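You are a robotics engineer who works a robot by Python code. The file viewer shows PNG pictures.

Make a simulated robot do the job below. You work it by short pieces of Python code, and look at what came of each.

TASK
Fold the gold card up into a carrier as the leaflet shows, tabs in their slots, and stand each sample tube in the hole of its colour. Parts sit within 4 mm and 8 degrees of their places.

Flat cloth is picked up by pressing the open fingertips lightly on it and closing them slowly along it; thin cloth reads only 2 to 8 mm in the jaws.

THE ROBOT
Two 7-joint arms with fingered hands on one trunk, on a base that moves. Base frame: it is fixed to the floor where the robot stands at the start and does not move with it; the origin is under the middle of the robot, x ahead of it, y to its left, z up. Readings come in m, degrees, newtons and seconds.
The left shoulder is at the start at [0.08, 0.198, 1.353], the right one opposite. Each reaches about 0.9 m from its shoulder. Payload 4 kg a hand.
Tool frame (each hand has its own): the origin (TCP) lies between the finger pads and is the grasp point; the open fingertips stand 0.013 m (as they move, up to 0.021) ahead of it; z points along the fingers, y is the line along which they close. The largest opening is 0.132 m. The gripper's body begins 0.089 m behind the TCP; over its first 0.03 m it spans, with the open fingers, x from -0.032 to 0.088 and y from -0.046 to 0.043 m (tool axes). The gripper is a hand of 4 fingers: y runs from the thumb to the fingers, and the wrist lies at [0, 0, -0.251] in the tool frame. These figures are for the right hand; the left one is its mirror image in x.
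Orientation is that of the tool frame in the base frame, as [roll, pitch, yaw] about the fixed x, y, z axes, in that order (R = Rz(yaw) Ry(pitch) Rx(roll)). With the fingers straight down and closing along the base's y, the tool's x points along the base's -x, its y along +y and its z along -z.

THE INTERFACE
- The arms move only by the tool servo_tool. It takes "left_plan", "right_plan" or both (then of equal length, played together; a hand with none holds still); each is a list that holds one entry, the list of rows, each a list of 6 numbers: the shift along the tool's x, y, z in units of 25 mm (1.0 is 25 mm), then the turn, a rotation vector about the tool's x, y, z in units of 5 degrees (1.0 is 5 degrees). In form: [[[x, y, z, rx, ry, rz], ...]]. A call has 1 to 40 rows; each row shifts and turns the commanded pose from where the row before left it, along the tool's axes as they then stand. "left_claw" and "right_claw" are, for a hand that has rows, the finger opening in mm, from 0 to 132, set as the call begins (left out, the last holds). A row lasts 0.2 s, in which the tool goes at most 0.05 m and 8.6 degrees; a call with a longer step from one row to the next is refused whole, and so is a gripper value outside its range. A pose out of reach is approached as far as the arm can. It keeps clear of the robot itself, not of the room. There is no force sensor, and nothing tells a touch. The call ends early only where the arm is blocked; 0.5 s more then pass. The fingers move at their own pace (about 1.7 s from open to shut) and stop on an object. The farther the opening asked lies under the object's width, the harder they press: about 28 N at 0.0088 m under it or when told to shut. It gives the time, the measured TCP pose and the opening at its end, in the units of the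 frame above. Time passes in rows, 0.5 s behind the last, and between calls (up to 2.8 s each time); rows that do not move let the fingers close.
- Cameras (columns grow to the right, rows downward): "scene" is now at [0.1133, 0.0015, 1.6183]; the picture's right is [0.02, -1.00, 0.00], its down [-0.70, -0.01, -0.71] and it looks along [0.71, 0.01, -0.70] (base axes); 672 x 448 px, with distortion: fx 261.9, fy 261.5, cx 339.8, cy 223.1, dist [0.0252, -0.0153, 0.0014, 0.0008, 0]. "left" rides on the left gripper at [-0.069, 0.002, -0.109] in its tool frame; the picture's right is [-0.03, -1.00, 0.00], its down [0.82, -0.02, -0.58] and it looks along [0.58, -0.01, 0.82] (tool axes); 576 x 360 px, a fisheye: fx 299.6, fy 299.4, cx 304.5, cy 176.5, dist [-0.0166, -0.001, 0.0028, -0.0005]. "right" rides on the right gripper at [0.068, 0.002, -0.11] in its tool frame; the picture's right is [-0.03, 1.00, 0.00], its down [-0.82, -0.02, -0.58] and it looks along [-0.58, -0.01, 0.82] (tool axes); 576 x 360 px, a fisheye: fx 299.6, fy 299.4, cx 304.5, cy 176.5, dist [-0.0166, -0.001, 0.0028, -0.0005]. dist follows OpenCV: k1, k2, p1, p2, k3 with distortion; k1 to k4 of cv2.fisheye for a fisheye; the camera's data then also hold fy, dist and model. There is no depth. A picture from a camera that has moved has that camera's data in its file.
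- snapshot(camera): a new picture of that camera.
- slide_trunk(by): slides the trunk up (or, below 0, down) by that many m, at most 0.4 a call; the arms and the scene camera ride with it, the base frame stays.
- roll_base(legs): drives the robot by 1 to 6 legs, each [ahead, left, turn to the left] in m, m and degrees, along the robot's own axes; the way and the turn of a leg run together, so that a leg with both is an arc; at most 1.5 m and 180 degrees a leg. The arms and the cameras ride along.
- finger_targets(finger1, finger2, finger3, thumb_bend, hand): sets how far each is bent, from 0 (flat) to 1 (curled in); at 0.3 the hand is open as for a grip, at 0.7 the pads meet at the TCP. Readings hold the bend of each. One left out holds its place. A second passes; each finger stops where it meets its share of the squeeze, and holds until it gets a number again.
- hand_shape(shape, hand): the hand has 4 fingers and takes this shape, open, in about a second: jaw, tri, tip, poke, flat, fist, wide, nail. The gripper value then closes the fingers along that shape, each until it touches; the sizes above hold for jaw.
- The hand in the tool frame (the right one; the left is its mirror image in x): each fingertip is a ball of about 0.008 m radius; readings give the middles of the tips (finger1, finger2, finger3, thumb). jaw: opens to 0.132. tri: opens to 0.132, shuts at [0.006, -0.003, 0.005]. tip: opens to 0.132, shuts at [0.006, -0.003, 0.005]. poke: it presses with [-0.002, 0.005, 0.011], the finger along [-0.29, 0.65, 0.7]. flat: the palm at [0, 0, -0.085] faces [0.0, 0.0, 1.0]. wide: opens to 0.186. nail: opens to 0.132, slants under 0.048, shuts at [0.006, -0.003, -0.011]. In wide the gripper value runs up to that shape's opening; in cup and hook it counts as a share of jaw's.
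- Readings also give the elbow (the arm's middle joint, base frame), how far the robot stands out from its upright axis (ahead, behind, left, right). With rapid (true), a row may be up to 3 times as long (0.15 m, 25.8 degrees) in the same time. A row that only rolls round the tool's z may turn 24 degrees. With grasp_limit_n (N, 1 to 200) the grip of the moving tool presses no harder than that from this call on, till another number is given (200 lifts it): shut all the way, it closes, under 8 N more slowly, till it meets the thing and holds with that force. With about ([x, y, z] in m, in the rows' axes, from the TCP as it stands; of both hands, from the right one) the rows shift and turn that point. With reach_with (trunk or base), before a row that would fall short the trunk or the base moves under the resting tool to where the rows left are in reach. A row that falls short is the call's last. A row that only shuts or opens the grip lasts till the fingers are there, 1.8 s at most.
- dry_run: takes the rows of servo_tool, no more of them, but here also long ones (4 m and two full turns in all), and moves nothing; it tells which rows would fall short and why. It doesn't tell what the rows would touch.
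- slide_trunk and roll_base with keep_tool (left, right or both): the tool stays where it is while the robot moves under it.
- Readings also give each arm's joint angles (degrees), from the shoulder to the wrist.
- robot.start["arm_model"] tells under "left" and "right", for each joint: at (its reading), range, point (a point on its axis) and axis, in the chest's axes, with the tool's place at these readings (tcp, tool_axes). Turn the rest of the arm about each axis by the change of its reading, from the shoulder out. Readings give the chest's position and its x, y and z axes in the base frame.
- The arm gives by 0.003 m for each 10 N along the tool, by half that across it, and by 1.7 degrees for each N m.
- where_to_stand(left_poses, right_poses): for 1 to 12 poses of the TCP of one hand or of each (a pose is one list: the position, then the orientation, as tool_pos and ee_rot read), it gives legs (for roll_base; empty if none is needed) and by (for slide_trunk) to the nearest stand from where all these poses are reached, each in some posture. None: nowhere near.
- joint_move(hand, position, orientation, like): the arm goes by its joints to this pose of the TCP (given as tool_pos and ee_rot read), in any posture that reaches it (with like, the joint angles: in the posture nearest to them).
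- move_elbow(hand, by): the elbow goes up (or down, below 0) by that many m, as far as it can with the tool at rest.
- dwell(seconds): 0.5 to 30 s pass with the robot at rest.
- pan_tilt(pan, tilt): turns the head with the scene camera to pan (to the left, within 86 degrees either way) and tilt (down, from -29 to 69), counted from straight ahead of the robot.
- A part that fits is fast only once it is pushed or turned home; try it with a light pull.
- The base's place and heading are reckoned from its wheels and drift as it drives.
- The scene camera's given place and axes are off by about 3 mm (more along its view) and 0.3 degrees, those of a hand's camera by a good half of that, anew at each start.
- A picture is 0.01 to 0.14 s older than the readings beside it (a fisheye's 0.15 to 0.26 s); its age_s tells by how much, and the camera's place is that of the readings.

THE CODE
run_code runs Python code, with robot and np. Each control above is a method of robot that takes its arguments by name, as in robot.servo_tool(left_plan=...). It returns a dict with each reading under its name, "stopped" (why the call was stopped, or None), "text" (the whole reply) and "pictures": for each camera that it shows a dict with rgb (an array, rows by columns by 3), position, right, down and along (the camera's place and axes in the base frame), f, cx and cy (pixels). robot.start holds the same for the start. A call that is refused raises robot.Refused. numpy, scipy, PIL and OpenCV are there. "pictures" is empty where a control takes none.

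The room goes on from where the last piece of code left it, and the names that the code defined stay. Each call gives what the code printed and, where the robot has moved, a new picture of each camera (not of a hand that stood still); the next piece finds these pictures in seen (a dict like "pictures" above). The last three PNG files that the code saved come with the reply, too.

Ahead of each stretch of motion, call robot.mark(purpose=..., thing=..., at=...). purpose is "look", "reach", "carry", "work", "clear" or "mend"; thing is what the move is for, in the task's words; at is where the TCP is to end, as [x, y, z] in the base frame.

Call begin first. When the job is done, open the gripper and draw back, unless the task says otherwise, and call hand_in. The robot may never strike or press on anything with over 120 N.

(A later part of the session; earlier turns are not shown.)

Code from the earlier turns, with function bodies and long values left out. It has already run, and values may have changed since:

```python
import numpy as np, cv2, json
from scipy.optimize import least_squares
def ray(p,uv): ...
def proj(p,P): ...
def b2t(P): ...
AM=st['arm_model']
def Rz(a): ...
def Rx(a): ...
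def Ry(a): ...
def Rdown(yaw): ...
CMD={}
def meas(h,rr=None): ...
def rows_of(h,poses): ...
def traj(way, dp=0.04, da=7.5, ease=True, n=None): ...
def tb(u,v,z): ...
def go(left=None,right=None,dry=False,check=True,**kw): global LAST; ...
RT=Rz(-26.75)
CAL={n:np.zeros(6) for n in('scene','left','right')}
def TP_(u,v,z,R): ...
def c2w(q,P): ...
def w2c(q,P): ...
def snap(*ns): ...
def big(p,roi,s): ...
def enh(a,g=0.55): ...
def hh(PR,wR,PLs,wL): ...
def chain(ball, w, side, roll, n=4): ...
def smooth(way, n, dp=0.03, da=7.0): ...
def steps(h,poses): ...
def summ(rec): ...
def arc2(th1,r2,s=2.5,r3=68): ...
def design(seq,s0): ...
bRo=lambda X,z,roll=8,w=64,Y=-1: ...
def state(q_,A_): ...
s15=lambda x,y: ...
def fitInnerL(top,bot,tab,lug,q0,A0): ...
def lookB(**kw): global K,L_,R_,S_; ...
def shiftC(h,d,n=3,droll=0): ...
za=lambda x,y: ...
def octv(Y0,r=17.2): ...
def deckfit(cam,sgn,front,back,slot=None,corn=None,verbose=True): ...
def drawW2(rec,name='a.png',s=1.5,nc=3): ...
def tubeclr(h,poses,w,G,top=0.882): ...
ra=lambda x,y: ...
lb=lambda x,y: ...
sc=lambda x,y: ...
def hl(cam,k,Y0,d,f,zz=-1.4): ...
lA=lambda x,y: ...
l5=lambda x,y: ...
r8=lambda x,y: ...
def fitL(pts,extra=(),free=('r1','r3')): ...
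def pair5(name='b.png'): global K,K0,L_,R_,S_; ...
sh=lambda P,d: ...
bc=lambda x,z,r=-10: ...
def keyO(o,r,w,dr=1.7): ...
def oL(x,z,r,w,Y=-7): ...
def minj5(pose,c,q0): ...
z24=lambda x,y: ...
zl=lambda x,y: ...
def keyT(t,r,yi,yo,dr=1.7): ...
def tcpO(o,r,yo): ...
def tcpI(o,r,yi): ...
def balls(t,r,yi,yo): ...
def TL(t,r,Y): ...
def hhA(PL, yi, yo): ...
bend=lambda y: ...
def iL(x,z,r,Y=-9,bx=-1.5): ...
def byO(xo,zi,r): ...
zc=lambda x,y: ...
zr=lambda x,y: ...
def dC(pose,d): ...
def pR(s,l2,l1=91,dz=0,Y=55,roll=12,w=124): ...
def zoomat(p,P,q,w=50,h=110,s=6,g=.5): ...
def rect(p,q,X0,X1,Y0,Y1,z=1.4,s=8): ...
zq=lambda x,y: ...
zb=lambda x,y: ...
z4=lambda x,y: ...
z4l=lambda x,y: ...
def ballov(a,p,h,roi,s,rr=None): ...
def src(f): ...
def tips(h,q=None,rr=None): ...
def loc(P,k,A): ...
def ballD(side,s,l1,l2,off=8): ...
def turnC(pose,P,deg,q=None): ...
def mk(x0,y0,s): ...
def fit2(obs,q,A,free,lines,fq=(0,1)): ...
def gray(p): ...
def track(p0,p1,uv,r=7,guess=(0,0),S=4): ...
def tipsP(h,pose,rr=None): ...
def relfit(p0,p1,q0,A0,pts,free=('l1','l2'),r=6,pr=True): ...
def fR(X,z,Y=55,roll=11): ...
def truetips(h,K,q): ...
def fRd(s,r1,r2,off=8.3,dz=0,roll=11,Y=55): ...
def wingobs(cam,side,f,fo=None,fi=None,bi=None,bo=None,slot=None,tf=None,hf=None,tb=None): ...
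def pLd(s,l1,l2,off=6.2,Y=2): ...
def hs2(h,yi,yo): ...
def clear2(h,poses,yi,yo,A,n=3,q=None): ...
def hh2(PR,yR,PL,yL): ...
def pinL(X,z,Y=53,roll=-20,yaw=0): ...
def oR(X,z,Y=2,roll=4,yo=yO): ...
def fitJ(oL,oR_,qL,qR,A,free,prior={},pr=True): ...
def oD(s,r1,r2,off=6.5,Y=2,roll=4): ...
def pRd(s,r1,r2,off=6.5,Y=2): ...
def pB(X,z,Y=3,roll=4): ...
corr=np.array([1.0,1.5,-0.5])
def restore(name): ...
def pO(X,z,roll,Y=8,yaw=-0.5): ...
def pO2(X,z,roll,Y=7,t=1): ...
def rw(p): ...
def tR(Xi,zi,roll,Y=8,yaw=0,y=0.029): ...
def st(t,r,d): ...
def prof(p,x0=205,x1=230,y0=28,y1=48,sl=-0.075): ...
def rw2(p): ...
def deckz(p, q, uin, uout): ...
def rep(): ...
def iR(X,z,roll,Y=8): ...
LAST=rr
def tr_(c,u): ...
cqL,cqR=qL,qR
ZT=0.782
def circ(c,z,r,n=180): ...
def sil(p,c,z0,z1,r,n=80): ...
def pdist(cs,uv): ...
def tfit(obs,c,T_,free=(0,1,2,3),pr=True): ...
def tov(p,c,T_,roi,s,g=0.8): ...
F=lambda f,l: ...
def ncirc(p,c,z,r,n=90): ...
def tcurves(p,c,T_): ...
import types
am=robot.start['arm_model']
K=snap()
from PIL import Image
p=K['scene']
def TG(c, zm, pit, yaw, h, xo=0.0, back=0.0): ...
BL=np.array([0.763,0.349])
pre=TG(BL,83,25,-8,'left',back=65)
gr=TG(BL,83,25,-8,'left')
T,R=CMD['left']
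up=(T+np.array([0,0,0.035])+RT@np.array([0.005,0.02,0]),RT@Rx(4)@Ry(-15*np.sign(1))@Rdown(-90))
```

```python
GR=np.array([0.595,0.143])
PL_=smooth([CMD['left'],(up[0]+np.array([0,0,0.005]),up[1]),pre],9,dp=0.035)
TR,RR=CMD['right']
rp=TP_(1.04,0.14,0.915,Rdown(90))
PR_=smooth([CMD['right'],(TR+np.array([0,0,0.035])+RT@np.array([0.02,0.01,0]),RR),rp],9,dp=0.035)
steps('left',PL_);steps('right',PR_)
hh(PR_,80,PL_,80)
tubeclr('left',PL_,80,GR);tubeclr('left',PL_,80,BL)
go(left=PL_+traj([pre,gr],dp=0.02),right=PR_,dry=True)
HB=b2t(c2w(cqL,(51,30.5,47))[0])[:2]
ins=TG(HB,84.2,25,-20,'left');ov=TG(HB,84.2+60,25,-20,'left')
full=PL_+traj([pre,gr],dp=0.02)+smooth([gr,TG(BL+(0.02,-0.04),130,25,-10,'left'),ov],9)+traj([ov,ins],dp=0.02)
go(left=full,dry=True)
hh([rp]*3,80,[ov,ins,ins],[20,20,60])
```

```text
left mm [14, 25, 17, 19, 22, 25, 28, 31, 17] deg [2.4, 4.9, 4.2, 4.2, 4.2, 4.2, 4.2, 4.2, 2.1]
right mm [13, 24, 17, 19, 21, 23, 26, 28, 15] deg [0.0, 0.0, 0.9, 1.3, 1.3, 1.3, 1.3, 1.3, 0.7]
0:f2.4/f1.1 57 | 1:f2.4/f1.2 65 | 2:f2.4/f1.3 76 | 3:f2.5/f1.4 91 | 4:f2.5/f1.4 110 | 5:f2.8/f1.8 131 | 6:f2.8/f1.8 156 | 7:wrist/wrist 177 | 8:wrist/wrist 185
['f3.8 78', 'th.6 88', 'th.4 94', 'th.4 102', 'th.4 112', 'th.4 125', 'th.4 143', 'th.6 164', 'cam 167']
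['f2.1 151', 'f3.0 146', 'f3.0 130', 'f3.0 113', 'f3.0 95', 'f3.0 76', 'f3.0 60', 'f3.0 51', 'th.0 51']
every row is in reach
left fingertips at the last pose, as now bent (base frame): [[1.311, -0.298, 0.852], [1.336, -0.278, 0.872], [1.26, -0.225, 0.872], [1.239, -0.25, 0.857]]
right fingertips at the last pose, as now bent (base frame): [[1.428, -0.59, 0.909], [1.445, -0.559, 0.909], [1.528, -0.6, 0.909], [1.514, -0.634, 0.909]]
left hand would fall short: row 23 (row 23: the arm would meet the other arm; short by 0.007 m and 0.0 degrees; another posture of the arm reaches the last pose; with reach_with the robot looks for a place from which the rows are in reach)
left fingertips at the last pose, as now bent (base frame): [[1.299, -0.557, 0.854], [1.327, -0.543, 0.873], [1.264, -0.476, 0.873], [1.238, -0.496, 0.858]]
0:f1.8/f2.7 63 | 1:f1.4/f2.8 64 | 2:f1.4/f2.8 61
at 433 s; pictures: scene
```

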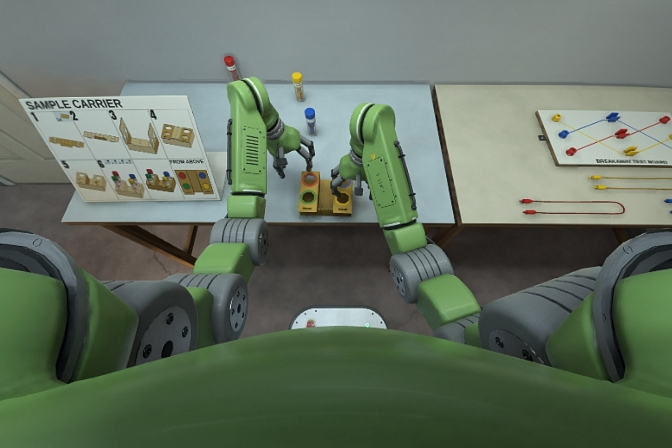

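```python
rr=robot.dry_run(left_plan=[rows_of('left',full)],right_plan=[rows_of('right',PR_+[PR_[-1]]*(len(full)-len(PR_)))]);print(rr['text'].split('\n')[0])
assert 'every row is in reach' in rr['text']
robot.mark(purpose='reach',thing='blue sample tube',at=[float(x) for x in gr[0]])
rr=go(left=PL_,right=PR_,left_claw=72,right_claw=72,grasp_limit_n=12)
for h in('left','right'): print(rr[h+'_shape'],rr[h+'_fingertips'],rr[h+'_bend'])
K=snap()
Image.fromarray(big(K['left'],(0,0,576,360),2)).save('l.png')
Image.fromarray(big(K['right'],(0,0,576,360),2)).save('r.png')
```

```text
every row is in reach
t 435.7 stopped None
  left pos [ 1.2928 -0.301   0.9266] err mm [-0.2  2.  -1.8] deg [ 0.1  0.  -0.1] w 0.0721 q [-7.9, 40.6, 10.5, 62.2, 146.2, 106.8, 55.6]
  right pos [ 1.4637 -0.5869  0.914 ] err mm [ 0.5  3.1 -1. ] deg [-0.2  0.   0.3] w 0.0716 q [-2.7, 6.1, 59.9, 48.8, 115.2, 153.4, 28.1]
NOTE ["left joints allow a turn about the tool's z of: [230.0, -110.0]", "right joints allow a turn about the tool's z of: [150.0, -220.0]"]
wide [[-0.018, 0.0435, 0.005], [0.0179, 0.0443, 0.0058], [0.0186, -0.0442, 0.0051], [-0.018, -0.0441, 0.005]] [0.48, 0.48, 0.48, 0.48]
jaw [[0.0179, 0.0439, 0.0049], [-0.0179, 0.044, 0.0049], [-0.0172, -0.0442, 0.005], [0.0185, -0.0444, 0.0053]] [0.48, 0.48, 0.48, 0.48]
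at 436 s; pictures: scene, right, left, l.png, r.png
```

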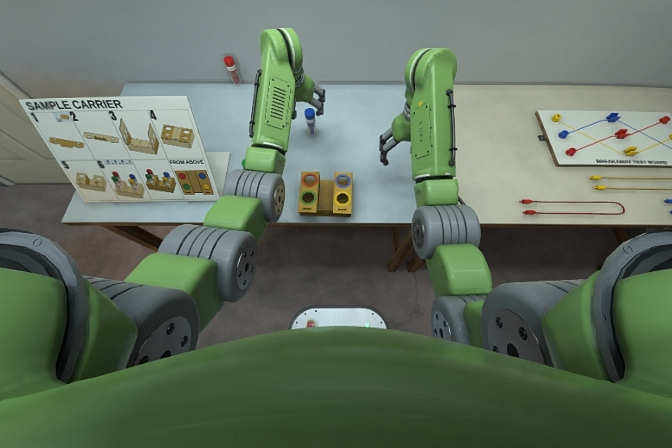

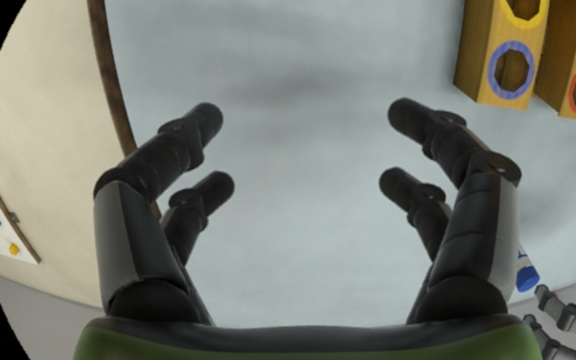

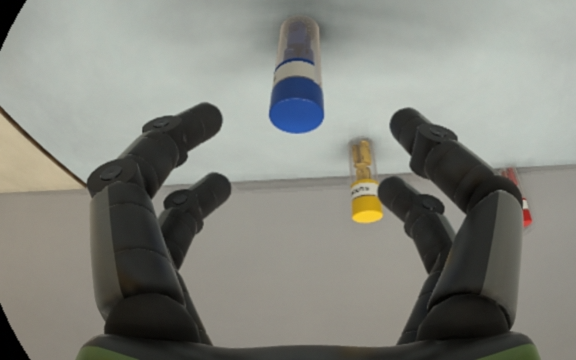

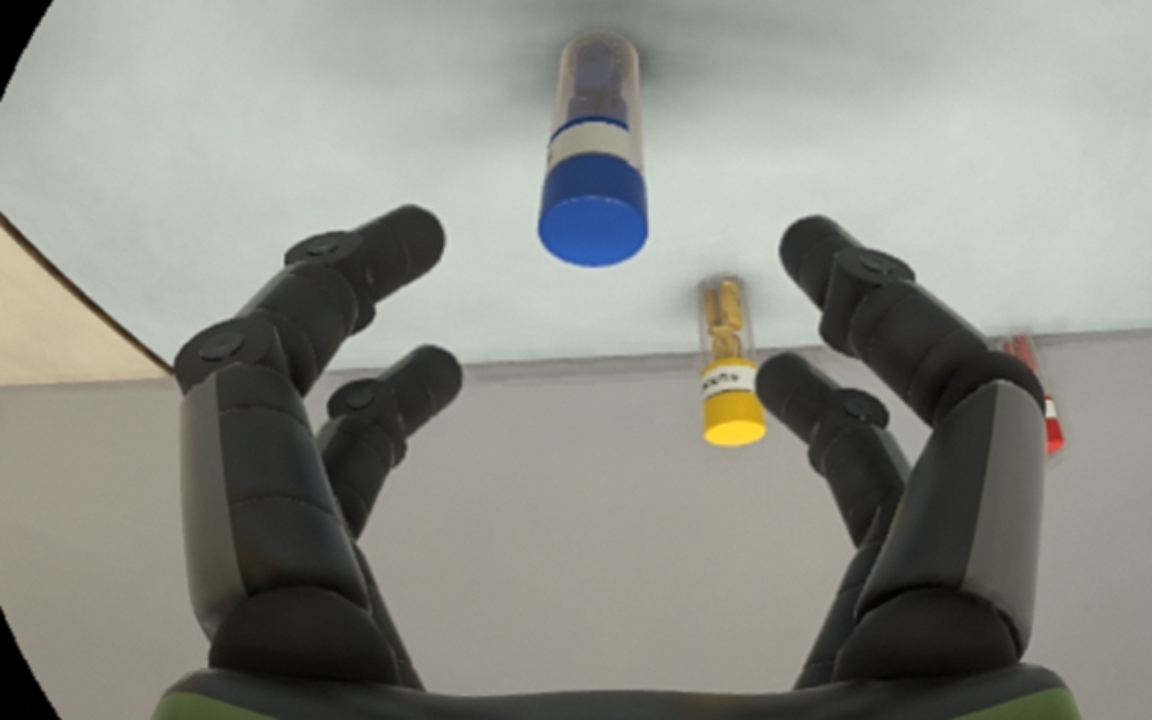

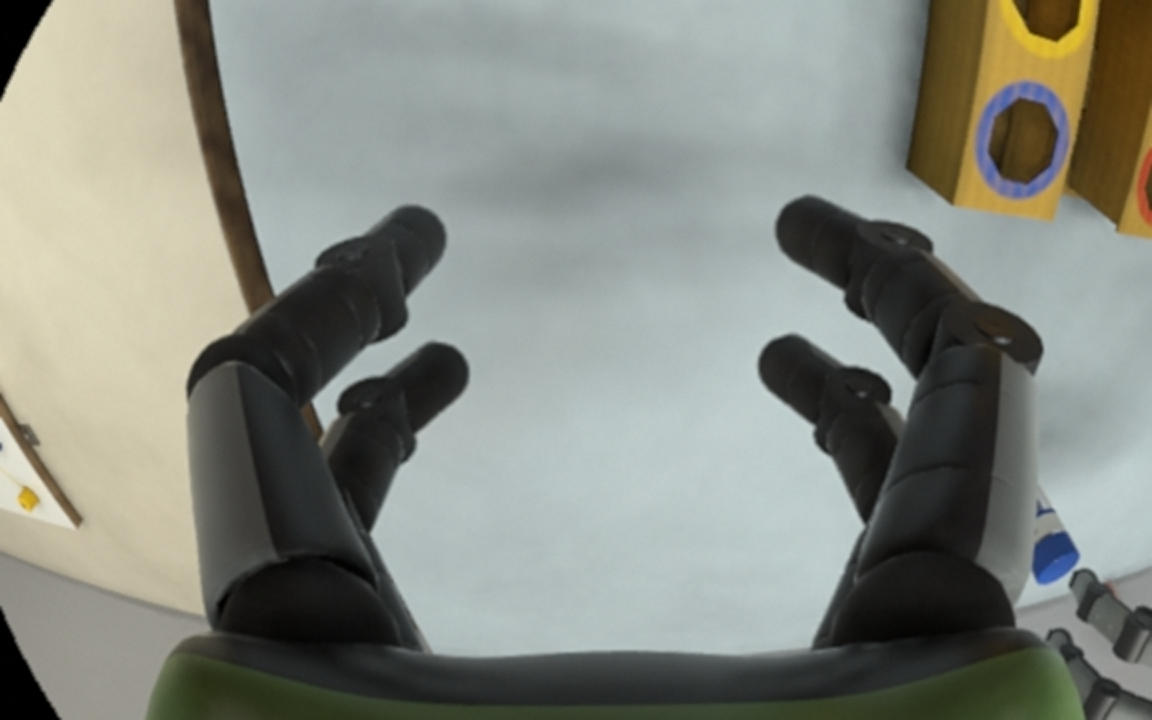

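```python
def camtool(p,h,rr=None):
    T,R=meas(h,rr);return R.T@(np.array(p['position'])-T),R.T@np.array([p['right'],p['down'],p['along']]).T
for h in('left','right'):
    o,Rm=camtool(K[h],h);print(h,(o*1000).round(2));print(Rm.round(4))
import inspect
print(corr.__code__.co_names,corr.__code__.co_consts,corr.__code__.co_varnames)
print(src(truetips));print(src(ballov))
Image.fromarray(np.hstack([enh(big(K['left'],(250,5,345,145),8),0.8),tov(K['left'],BL,[96,17.7,15.7,16.2],(250,5,345,145),8)])).save('a.png')
```

```text
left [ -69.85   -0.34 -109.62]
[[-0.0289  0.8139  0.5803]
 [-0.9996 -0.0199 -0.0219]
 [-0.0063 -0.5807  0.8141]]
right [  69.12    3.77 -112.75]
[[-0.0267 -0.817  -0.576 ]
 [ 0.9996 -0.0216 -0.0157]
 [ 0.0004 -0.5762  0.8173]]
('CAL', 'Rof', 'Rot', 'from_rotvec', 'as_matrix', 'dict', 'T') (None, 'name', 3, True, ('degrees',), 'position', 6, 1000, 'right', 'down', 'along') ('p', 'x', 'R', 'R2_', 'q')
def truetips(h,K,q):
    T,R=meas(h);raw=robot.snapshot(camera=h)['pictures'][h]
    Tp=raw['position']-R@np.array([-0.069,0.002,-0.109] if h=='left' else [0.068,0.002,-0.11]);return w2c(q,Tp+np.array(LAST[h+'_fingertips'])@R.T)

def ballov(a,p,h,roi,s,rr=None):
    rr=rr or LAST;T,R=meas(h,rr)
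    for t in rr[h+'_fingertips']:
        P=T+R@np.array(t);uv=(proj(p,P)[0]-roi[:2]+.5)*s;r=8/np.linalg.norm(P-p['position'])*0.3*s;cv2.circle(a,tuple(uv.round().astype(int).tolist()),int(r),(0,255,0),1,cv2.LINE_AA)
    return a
at 436 s; pictures: a.png
```

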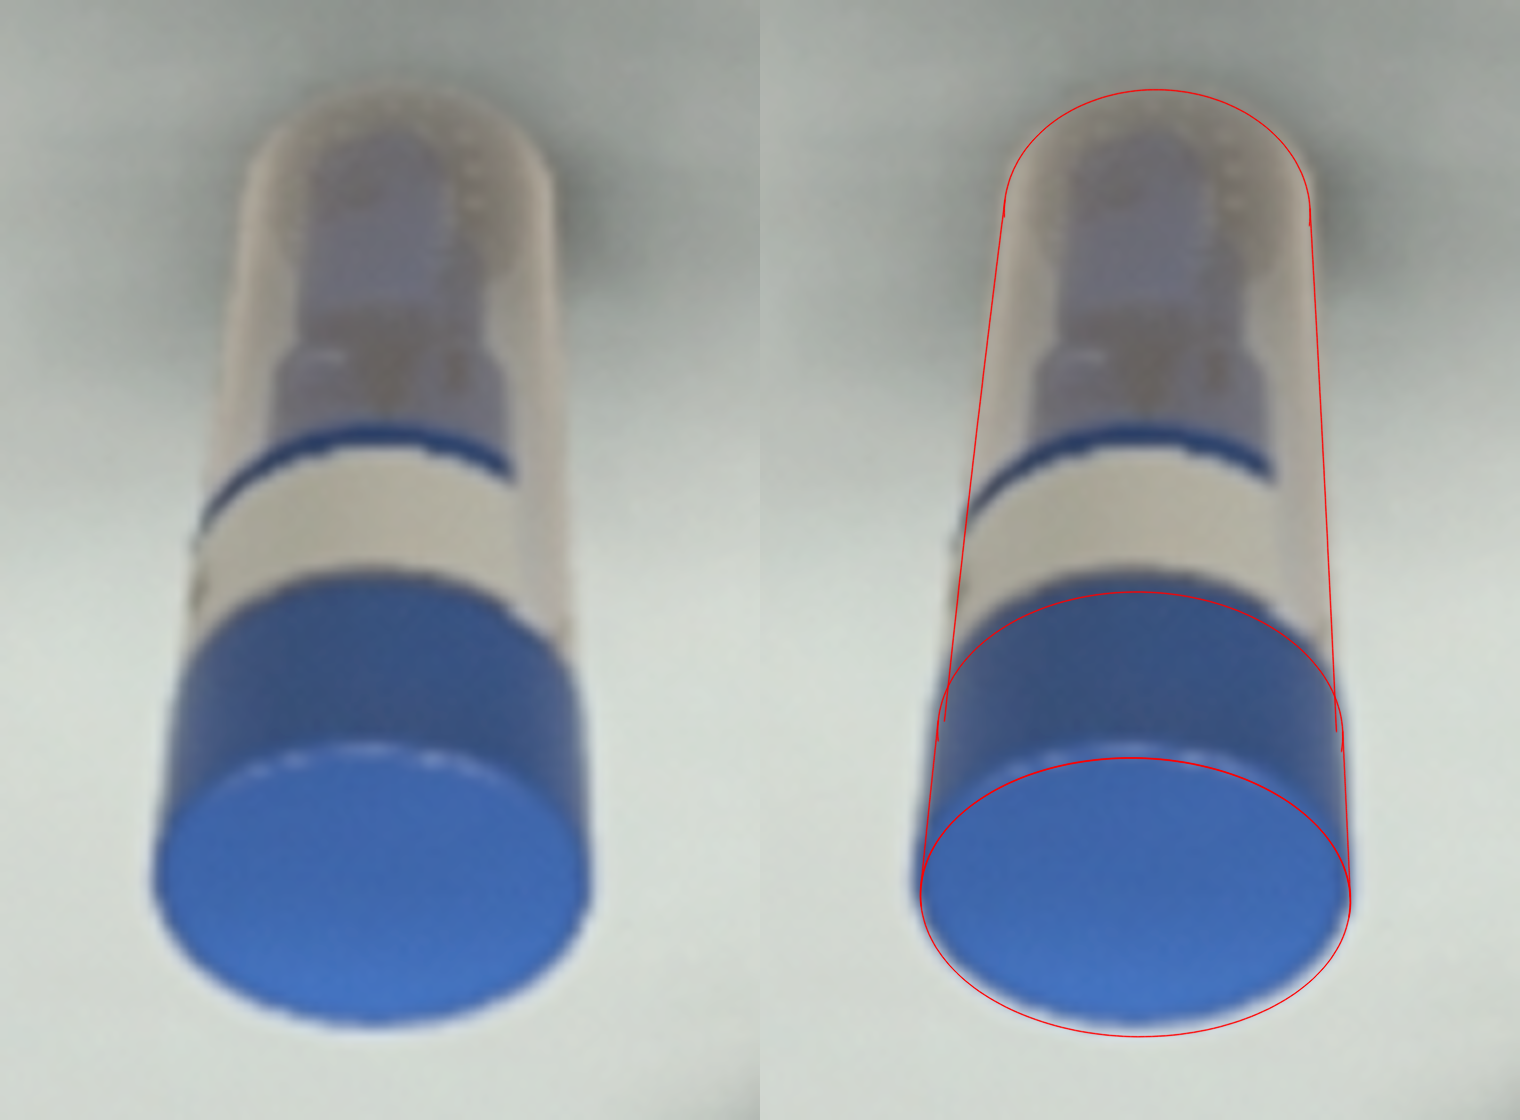

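```python
f=mk(250,5,8)
ob=dict(bot=F(f,[(330,97),(400,87),(470,97),(525,135),(275,135)]),body=F(f,[(238,215),(222,340),(205,470),(556,200),(563,340),(572,500)]),
 capb=F(f,[(250,598),(310,573),(380,567),(450,577),(500,600)]),cap=F(f,[(176,700),(160,810),(580,720),(589,830)]),
 top=F(f,[(153,885),(190,960),(270,1012),(375,1028),(480,1008),(555,965),(593,890),(375,746),(280,760),(470,765),(200,805),(545,810)]))
cB,TDB=tfit([(K['left'],ob)],BL,[96,17.7,15.7,16.2])
OFF={'left':np.array([-0.069,0.002,-0.109]),'right':np.array([0.068,0.002,-0.11])}
def ttcp(h):
    T,R=meas(h);raw=robot.snapshot(camera=h)['pictures'][h];return np.array(raw['position'])-R@OFF[h],R
for h in('left','right'):
    Tp,R=ttcp(h);print(h,'true-CMD (table)',(RT.T@(Tp-CMD[h][0])*1000).round(1),'cam corr in tool',(R.T@(K[h]['position']-Tp)*1000).round(1))
print(CAL)
def bov(p,h,roi,s,a=None):
    Tp,R=ttcp(h);a=enh(big(p,roi,s),0.6).copy() if a is None else a
    for t in LAST[h+'_fingertips']:
        P=Tp+R@np.array(t);d=P-p['position'];L=np.linalg.norm(d);d/=L;e1=np.cross(d,[0,0,1.]);e1/=np.linalg.norm(e1);e2=np.cross(d,e1);an=np.linspace(0,2*np.pi,60)[:,None]
        uv=(proj(p,P+0.008*(np.cos(an)*e1+np.sin(an)*e2))-roi[:2]+.5)*s-.5;cv2.polylines(a,[(uv*8).round().astype(np.int32)],False,(0,255,0),1,cv2.LINE_AA,3)
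    return a
Image.fromarray(bov(K['left'],'left',(160,85,450,225),5)).save('a.png')
```

```text
[0.7631 0.3488] [95.3 19.4 16.2 16.3] [-0.3, -0.4, 0.2, 0.3, -0.6, -0.2, -0.2, -0.0, -0.8, -0.3, -0.3, 0.0, 0.2, 0.0, 0.0, -0.3, 0.1, 0.6, 0.3, -0.2, 0.5, -0.0, 0.2, -0.1, -0.5, -0.3, 0.3, 0.1, -0.0, -0.2, -0.3, -0.5]
left true-CMD (table) [-2.4  1.7 -0.9] cam corr in tool [ -70.1    1.  -108.7]
right true-CMD (table) [-2.1  3.7 -0.9] cam corr in tool [  69.8    2.6 -112.7]
{'scene': array([ 0.2192, -0.3344,  0.1517, -0.1839,  1.8288,  3.0527]), 'left': array([ 0.3564, -0.4217, -0.0903,  1.0316, -1.0718, -0.3504]), 'right': array([-0.0521, -0.0084,  0.0081,  0.5265,  0.0689, -3.2258])}
at 436 s; pictures: a.png
```

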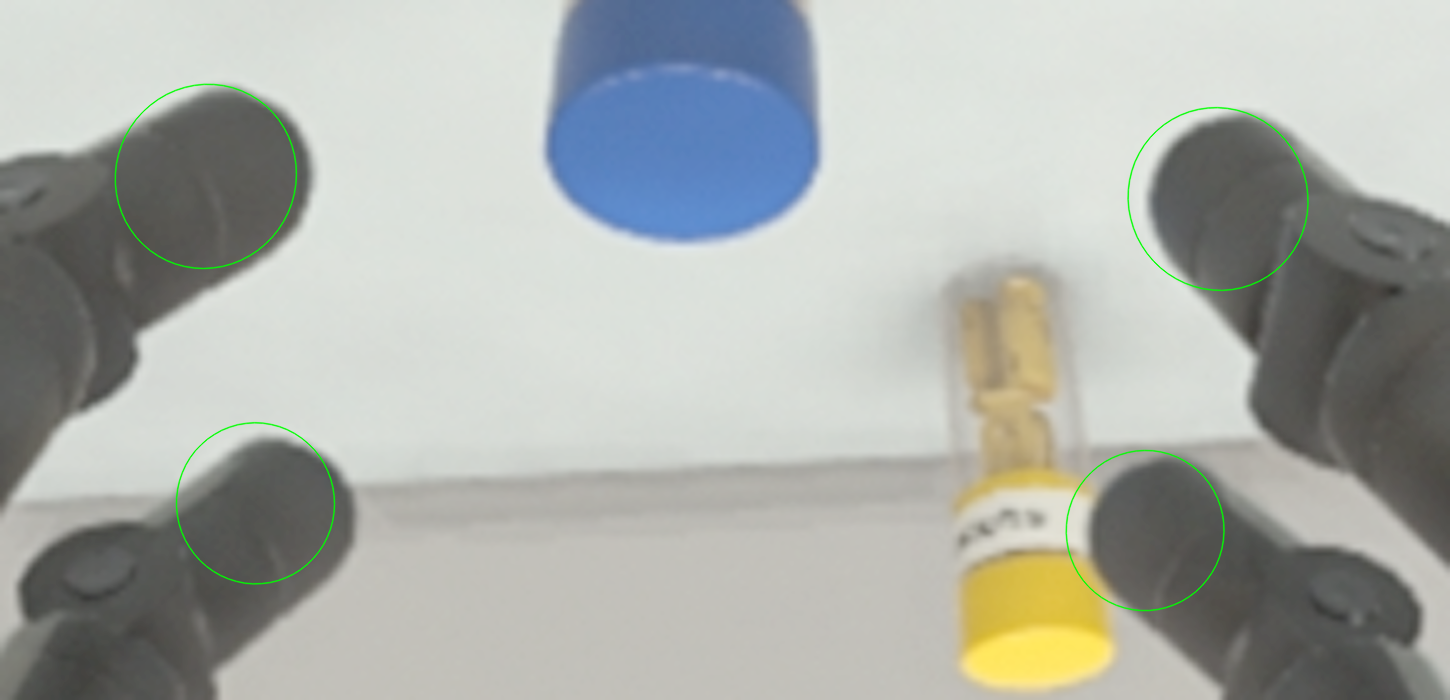

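```python
def ballfit(p,h,pts,rfree=True):
    # pts: outline pixels (any ball); gives the TCP as the camera sees it
    Tp,R=ttcp(h);tp=np.array(LAST[h+'_fingertips']);tp[:,0]=np.sign(tp[:,0])*0.018;tp[:,2]=tp[:,2].mean() if np.ptp(tp[:,2])<0.002 else tp[:,2]
    D=ray(p,np.array(pts))
    def rs(x):
        B=Tp+(tp+x[:3]/1000)@R.T-p['position']
        d=np.linalg.norm(np.cross(D[:,None],B[None]),axis=2).min(1)*1000-(x[3] if rfree else 8);return d
    f_=least_squares(rs,[0,0,0,8.]);print('tool offset',f_.x.round(2),f_.fun.round(2).tolist());return f_.x[:3]
f=mk(160,85,5)
pts=F(f,[(225,88),(270,100),(300,135),(312,175),(303,215),(1245,115),(1200,125),(1165,160),(1150,200),(1160,240),(275,438),(315,450),(345,480),(354,515),(345,550),(1170,458),(1130,468),(1100,498),(1092,530),(1102,565)])
print(np.linalg.norm(ray(K['left'],np.array(pts)),axis=1)[:2])
oL=ballfit(K['left'],'left',pts);oL2=ballfit(K['left'],'left',pts,False)
Image.fromarray(bov(K['right'],'right',(160,85,450,225),5)).save('a.png')
```

```text
[1. 1.]
tool offset [ 0.01 -2.13 -1.47  7.88] [0.14, 0.08, -0.27, -0.25, -0.39, 0.08, 0.14, 0.14, 0.48, 0.21, -0.15, 0.03, 0.37, 0.42, 0.19, -0.36, -0.24, -0.05, -0.11, -0.47]
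tool offset [-0.12 -2.12 -1.87  8.  ] [0.05, 0.04, -0.27, -0.25, -0.43, -0.01, 0.11, 0.14, 0.48, 0.17, -0.14, 0.08, 0.4, 0.41, 0.1, -0.35, -0.19, -0.02, -0.12, -0.56]
at 436 s; pictures: a.png
```

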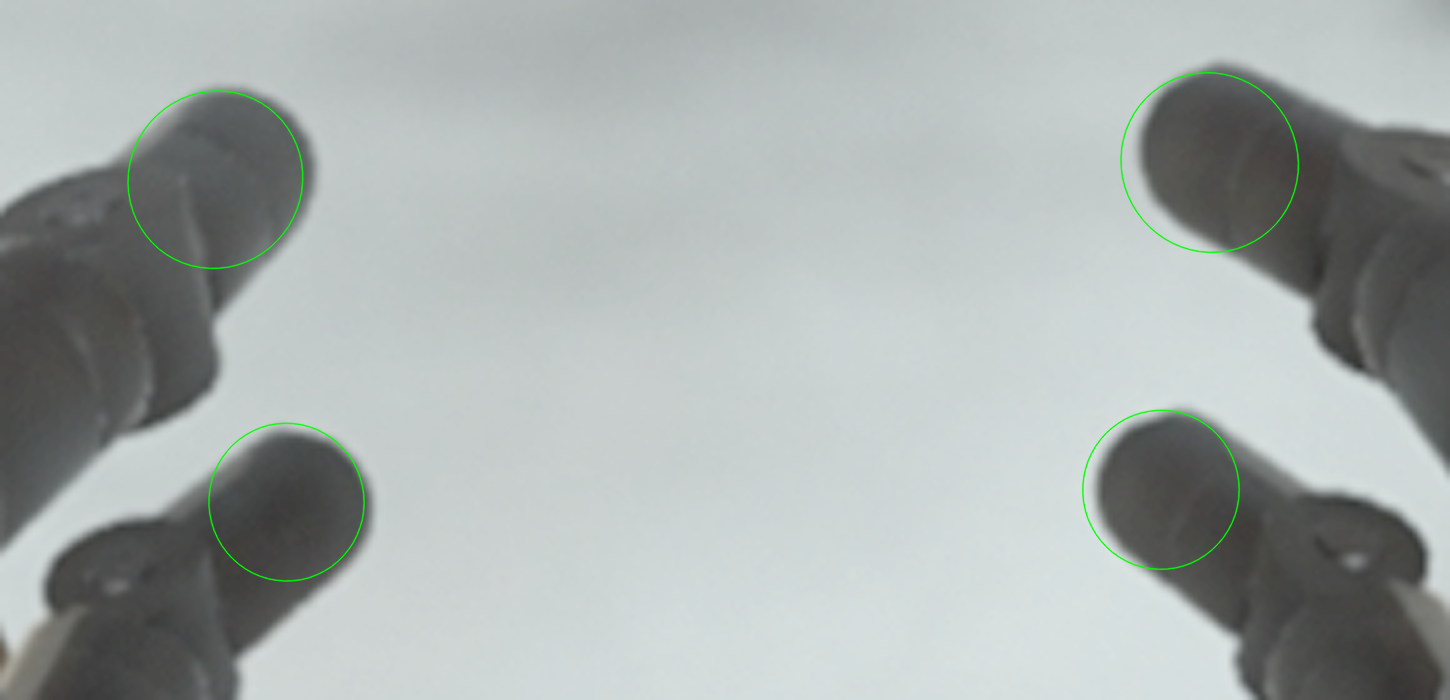

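```python
f=mk(160,85,5)
ptsR=F(f,[(225,88),(270,98),(300,130),(315,170),(305,215),(1220,66),(1185,75),(1155,105),(1141,150),(1155,200),(290,431),(330,442),(360,470),(372,510),(360,552),(1180,411),(1140,420),(1110,450),(1098,490),(1112,532)])
oR=ballfit(K['right'],'right',ptsR)
BO={'left':np.array([0,-2.1,-1.6]),'right':oR.copy()}
def atcp(h):
    Tp,R=ttcp(h);return Tp+R@BO[h]/1000,R
def aoff(h): return atcp(h)[0]-CMD[h][0]
dL=aoff('left');print((RT.T@dL*1000).round(1))
gr=TG(cB,83,25,-8,'left');gr=(gr[0]-dL,gr[1])
P=traj([CMD['left'],gr],dp=0.02);steps('left',P)
rr=go(left=P,left_claw=50)
K=snap()
print((RT.T@aoff('left')*1000).round(1))
Image.fromarray(np.hstack([enh(big(K['left'],(230,0,380,230),5),0.8),tov(K['left'],cB,TDB,(230,0,380,230),5)])).save('a.png')
```

```text
tool offset [ 1.33  1.42 -2.14  8.11] [0.1, 0.37, 0.24, 0.41, 0.12, -0.1, 0.12, 0.05, 0.04, -0.15, -0.24, -0.38, -0.27, -0.16, -0.18, -0.18, 0.03, 0.08, 0.21, -0.11]
[-4.6  1.3  0.6]
left mm [8, 16, 16, 16, 8] deg [0.0, 0.0, 0.0, 0.0, 0.0]
t 437.9 stopped None
  left pos [ 1.3095 -0.2842  0.8667] err mm [-2.7 -0.3 -2.3] deg [ 0.1  0.  -0.1] w 0.0501 q [-8.3, 47.7, 2.0, 51.7, 153.1, 90.9, 62.9]
  right pos [ 1.4638 -0.5869  0.9141] err mm [ 0.6  3.1 -0.9] deg [-0.2  0.   0.3] w 0.0716 q [-2.7, 6.0, 61.6, 47.6, 114.2, 154.6, 27.1]
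NOTE ["left joints allow a turn about the tool's z of: [230.0, -100.0]"]
[-5.5 -1.3  1.1]
at 438 s; pictures: scene, left, a.png
```

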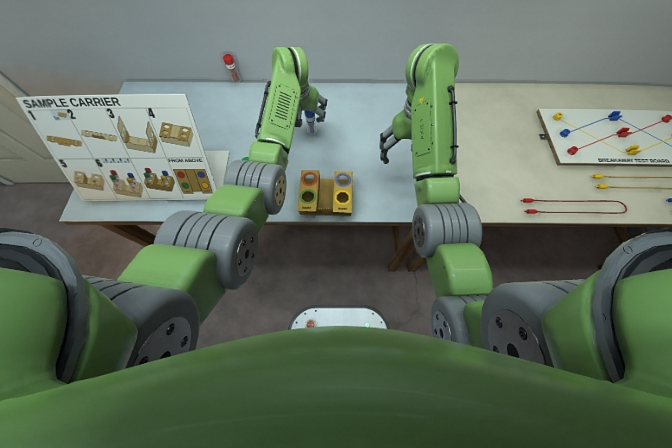

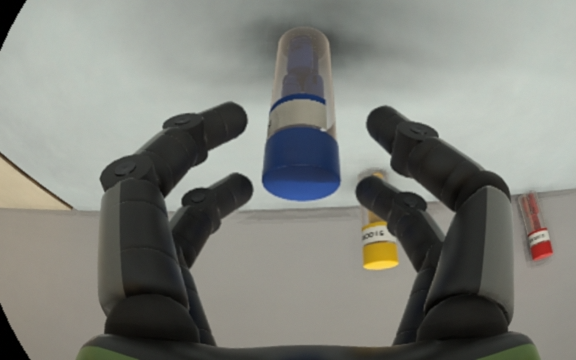

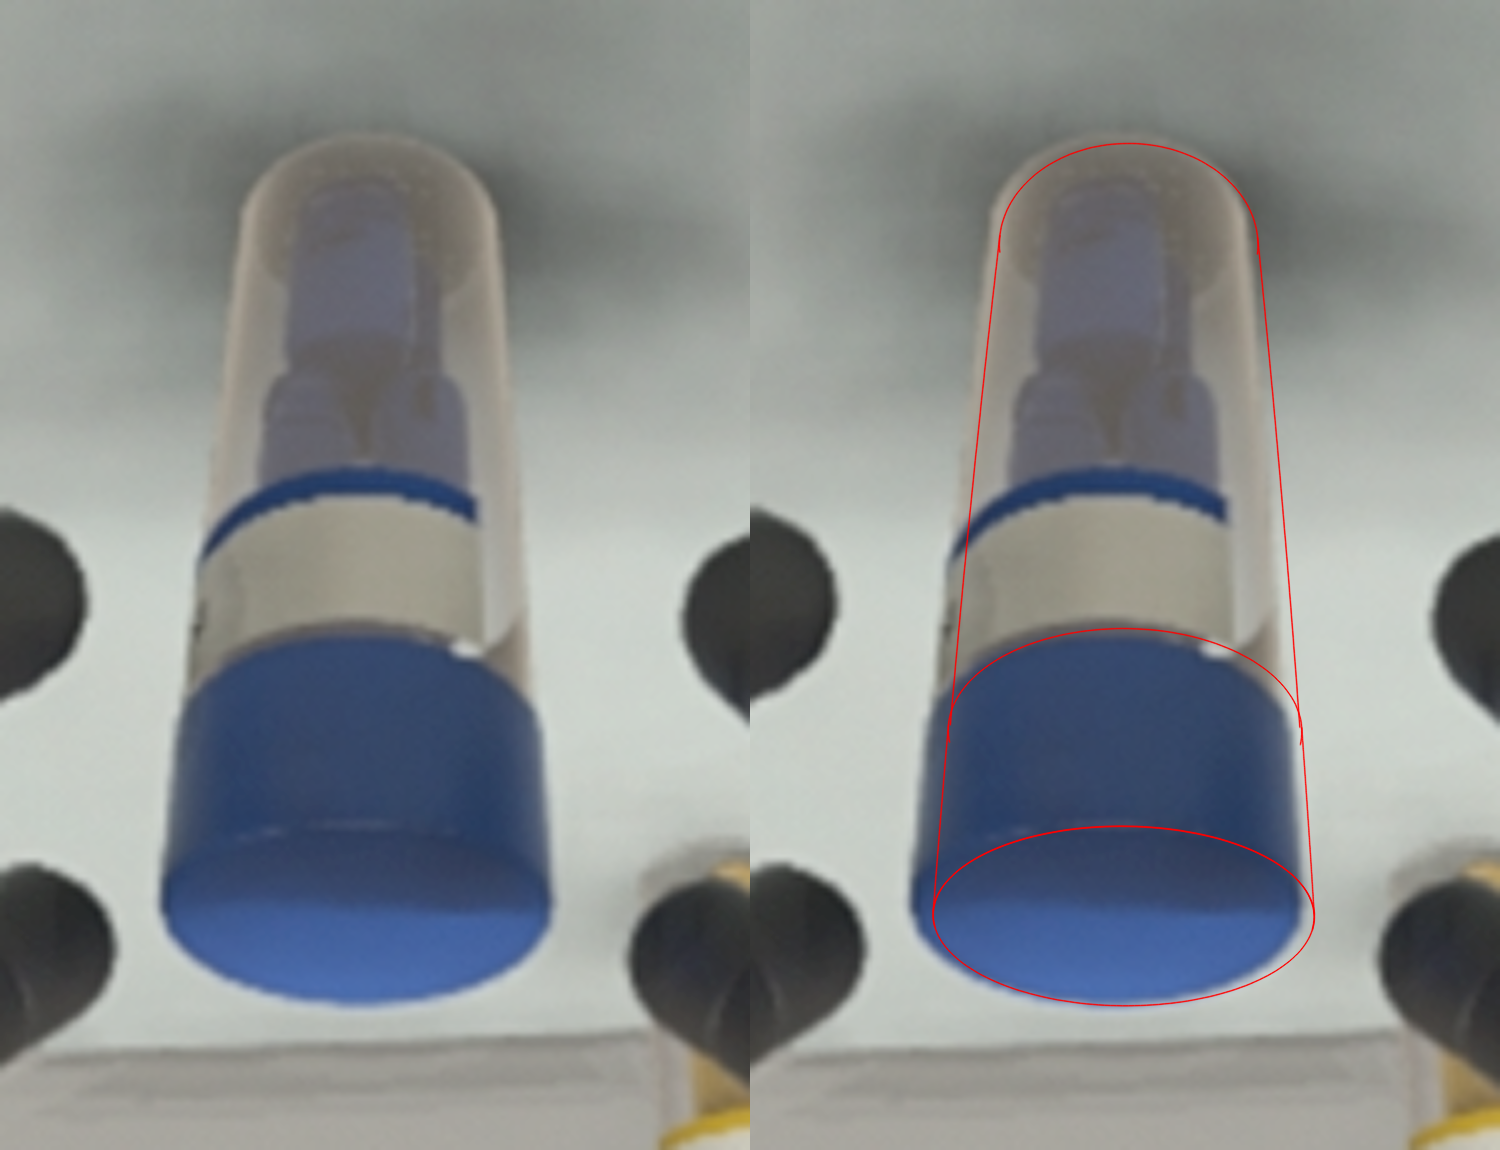

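```python
def tubecv(p,B,ax,T_):
    # outline curves of a tube with bottom centre B and axis ax
    H,hc,rb,rc=[x/1000 for x in T_];d=p['position']-B;e1=d-(d@ax)*ax;L=np.linalg.norm(e1);e1/=L;e2=np.cross(ax,e1)
    def arc(z,r,a): return B+ax*z+r*(np.cos(a)[:,None]*e1+np.sin(a)[:,None]*e2)
    def sl(z0,z1,r):
        da=np.arccos(min(r/L,1));return [B+np.linspace(z0,z1,40)[:,None]*ax+r*(np.cos(da)*e1+s*np.sin(da)*e2) for s in(1,-1)]
    n=np.linspace(-1.6,1.6,70)
    return dict(bot=[arc(0,rb,n)],body=sl(0,H-hc,rb),capb=[arc(H-hc,rc,n)],cap=sl(H-hc,H,rc),top=[arc(H,rc,np.linspace(-np.pi,np.pi,140))])
def tubefit(obs,B0,T_,free=(),tilt=False,zfree=True,pr=True):
    def un(x):
        T2=list(T_)
        for j,i in enumerate(free): T2[i]=T_[i]+x[5+j]
        return B0+RT@(x[:3]*[1,1,zfree])/1000,RT@(Rx(x[3]*tilt)@Ry(x[4]*tilt))[:,2],T2
    def rs(x):
        B,ax,T2=un(x);o=[]
        for p,pts in obs:
            cv={k:[proj(p,v) for v in vs] for k,vs in tubecv(p,B,ax,T2).items()}
            for k,us in pts.items(): o+=[pdist(cv[k],np.array(u)) for u in us]
        return np.r_[o,x*0.003]
    f_=least_squares(rs,np.zeros(5+len(free))+0.01,loss='soft_l1',x_scale=1,diff_step=None);B,ax,T2=un(f_.x)
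    if pr: print('bottom',b2t(B).round(4),'axis',(RT.T@ax).round(3),np.round(T2,1),'rms %.2f'%np.sqrt(np.mean(f_.fun[:-len(f_.x)]**2)))
    return B,ax,T2
def tubeov(p,B,ax,T_,roi,s,a=None,g=0.8):
    a=enh(big(p,roi,s),g).copy() if a is None else a
    for vs in tubecv(p,B,ax,T_).values():
        for v in vs:
            uv=(proj(p,v)-roi[:2]+.5)*s-.5;cv2.polylines(a,[(uv*8).round().astype(np.int32)],False,(255,0,0),1,cv2.LINE_AA,3)
    return a
f=mk(230,0,5)
ob=dict(bot=F(f,[(290,157),(330,138),(370,132),(420,141),(465,168)]),body=F(f,[(238,240),(224,370),(205,510),(499,240),(511,380),(522,540)]),
 capb=F(f,[(220,670),(290,641),(360,634),(430,642),(500,675)]),cap=F(f,[(176,740),(165,850),(542,740),(550,850)]),
 top=F(f,[(162,900),(195,957),(270,994),(357,1005),(450,993),(520,955),(552,905),(357,825),(280,832),(450,835)]))
B,ax,T2=tubefit([(K['left'],ob)],tb(*cB,ZT),TDB,free=(0,1,2,3),zfree=False)
B,ax,T2=tubefit([(K['left'],ob)],tb(*cB,ZT),[96,19,16,16.3],free=(0,1,2))
B,ax,T2=tubefit([(K['left'],ob)],tb(*cB,ZT),[96,19,16,16],free=(0,1,2))
B,ax,T2=tubefit([(K['left'],ob)],tb(*cB,ZT),TDB,free=(0,1,2,3),zfree=False)
Ta,Ra=atcp('left');M=Ta+Ra@np.array([0,0,0.005]);print('ball mid - tube bottom',(RT.T@(M-B)*1000).round(1))
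```

```text
bottom [0.7642 0.3471 0.782 ] axis [0. 0. 1.] [96.  18.1 16.  16.5] rms 0.47
bottom [0.7641 0.346  0.7835] axis [0. 0. 1.] [95.1 17.9 15.9 16.3] rms 0.47
bottom [0.7638 0.344  0.7863] axis [0. 0. 1.] [93.3 17.6 15.6 16. ] rms 0.47
bottom [0.7642 0.3471 0.782 ] axis [0. 0. 1.] [96.  18.1 16.  16.5] rms 0.47
ball mid - tube bottom [-2.  -0.9 83.5]
at 438 s; pictures: none, as the robot has not moved
```

```python
TD=[96,18,16,16.5]
g2=(CMD['left'][0]+RT@np.array([0.002,0.0009,-0.0005]),CMD['left'][1])
rr=go(left=[g2]*5,left_claw=0,grasp_limit_n=12)
print(rr['left_fingertips'],rr['left_bend'])
K=snap('left')
Image.fromarray(np.hstack([enh(big(K['left'],(230,0,380,230),5),0.8),tubeov(K['left'],B,ax,TD,(230,0,380,230),5)])).save('a.png')
```

```text
t 439.4 stopped None
  left pos [ 1.3119 -0.2825  0.8692] err mm [-2.5  1.5  0.7] deg [ 0.1  0.  -0.1] w 0.0138 q [-8.4, 48.3, 1.7, 51.0, 153.2, 90.4, 63.3]
  right pos [ 1.4637 -0.5869  0.9141] err mm [ 0.5  3.1 -0.9] deg [-0.2  0.   0.3] w 0.0716 q [-2.7, 6.0, 61.6, 47.6, 114.2, 154.6, 27.1]
NOTE ["left joints allow a turn about the tool's z of: [240.0, -100.0]"]
[[-0.0182, 0.0161, 0.0061], [0.0177, 0.0184, 0.0046], [0.0184, -0.0159, 0.005], [-0.0182, -0.0153, 0.0058]] [0.65, 0.64, 0.65, 0.67]
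at 439 s; pictures: scene, left, a.png
```

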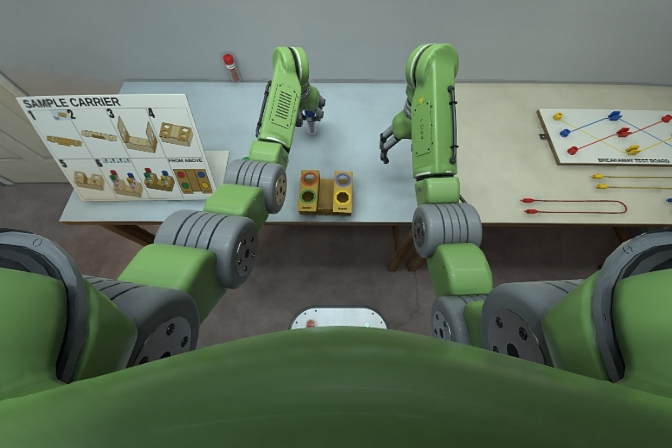

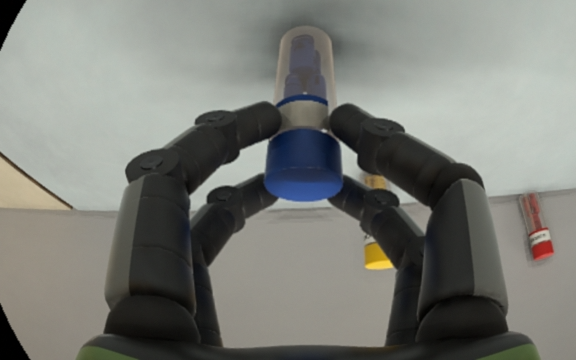

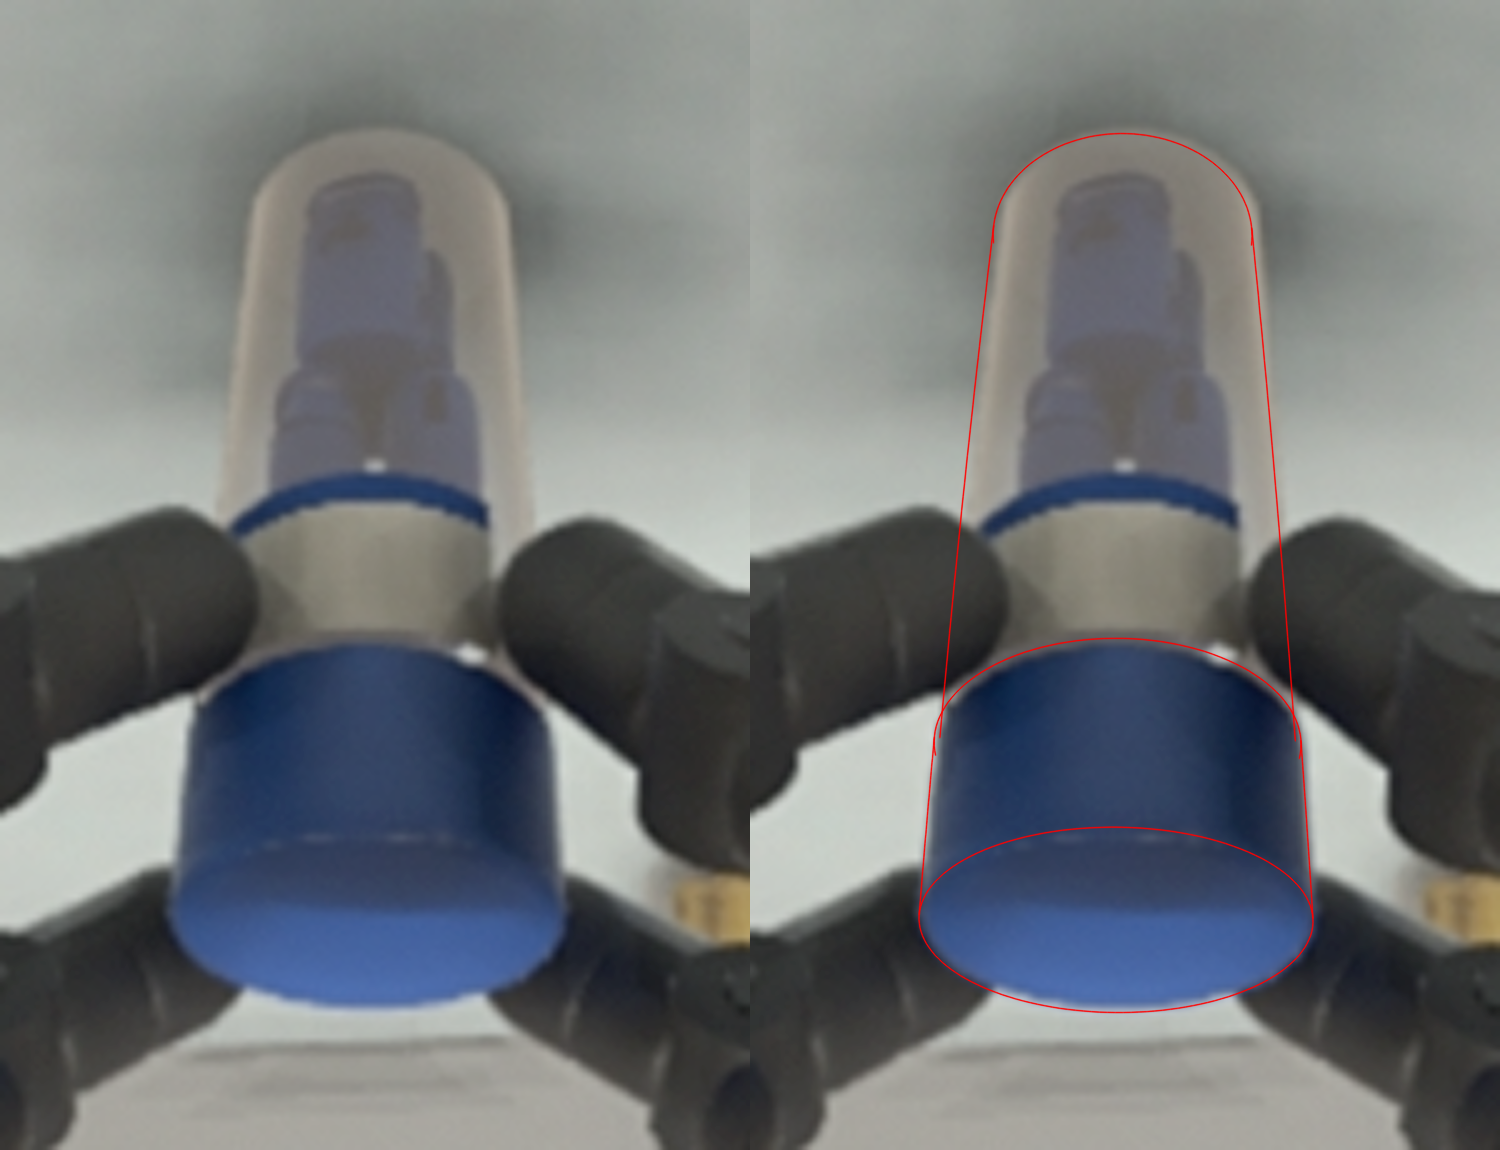

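```python
T,R=CMD['left'];bT=R.T@(B-T);print((bT*1000).round(1))
def TB(c,z,pit,yaw,h,bT):
    R=RT@Rz(yaw)@Rx(pit)@Rdown(-90 if h=='left' else 90);return (tb(c[0],c[1],ZT+z/1000)-R@bT,R)
c0=b2t(B)[:2]
way=[CMD['left'],TB(c0+(0.002,-0.004),25,25,-8,'left',bT),TB(c0+(0.035,-0.07),66,25,-12,'left',bT),TB(HB+(-0.008,0.018),66,25,-19,'left',bT),TB(HB,54,25,-20,'left',bT)]
P=smooth(way,13,dp=0.03);steps('left',P)
print([w2c(cqL,T+R@bT).round(0).tolist() for T,R in P])
hh([CMD['right']]*len(P),72,P,20)
fin=TB(HB,1.2,25,-20,'left',bT)
robot.mark(purpose='carry',thing='blue sample tube to the blue hole',at=[float(x) for x in fin[0]])
rr=go(left=P)
print(rr['left_fingertips'])
K=snap()
Image.fromarray(enh(big(K['left'],(200,0,420,220),5),0.8)).save('a.png')
Image.fromarray(enh(big(K['right'],(426,0,576,180),6),0.8)).save('b.png')
```

```text
[-36.5  -5.2  78.4]
left mm [13, 21, 25, 28, 26, 23, 25, 25, 25, 25, 24, 22, 13] deg [0.0, 0.5, 1.2, 1.2, 1.2, 1.1, 1.1, 1.1, 1.1, 1.1, 1.1, 1.1, 0.5]
[[-61.0, 260.0, 13.0], [-58.0, 253.0, 32.0], [-49.0, 237.0, 48.0], [-37.0, 215.0, 61.0], [-26.0, 192.0, 65.0], [-15.0, 172.0, 66.0], [-4.0, 149.0, 66.0], [6.0, 127.0, 66.0], [17.0, 104.0, 66.0], [27.0, 81.0, 66.0], [37.0, 60.0, 66.0], [47.0, 40.0, 62.0], [51.0, 30.0, 54.0]]
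0:wrist/wrist 187 | 1:wrist/wrist 180 | 2:wrist/wrist 167 | 3:wrist/wrist 152 | 4:wrist/wrist 140 | 5:wrist/wrist 130 | 6:f2.8/f1.8 115 | 7:f2.8/f2.8 101 | 8:f2.8/f2.8 87 | 9:f2.8/f2.8 77 | 10:f1.8/f2.8 67 | 11:f1.8/f2.8 60 | 12:f1.8/f2.8 58
t 442.5 stopped None
  left pos [ 1.302  -0.5402  0.9226] err mm [-3.1  1.6  0.1] deg [ 0.  -0.1  0. ] w 0.0134 q [-26.1, 4.7, 28.8, 98.6, 126.2, 136.3, 43.3]
  right pos [ 1.4638 -0.5871  0.9142] err mm [ 0.6  2.9 -0.8] deg [-0.2  0.1  0.2] w 0.0716 q [-2.7, 6.3, 63.2, 46.2, 113.2, 155.7, 26.1]
NOTE ["left joints allow a turn about the tool's z of: [230.0, -130.0]"]
[[-0.0175, 0.0132, 0.0037], [0.0175, 0.0124, 0.0024], [0.0179, -0.0113, 0.0033], [-0.019, -0.0112, 0.0033]]
at 442 s; pictures: scene, left, a.png, b.png
```

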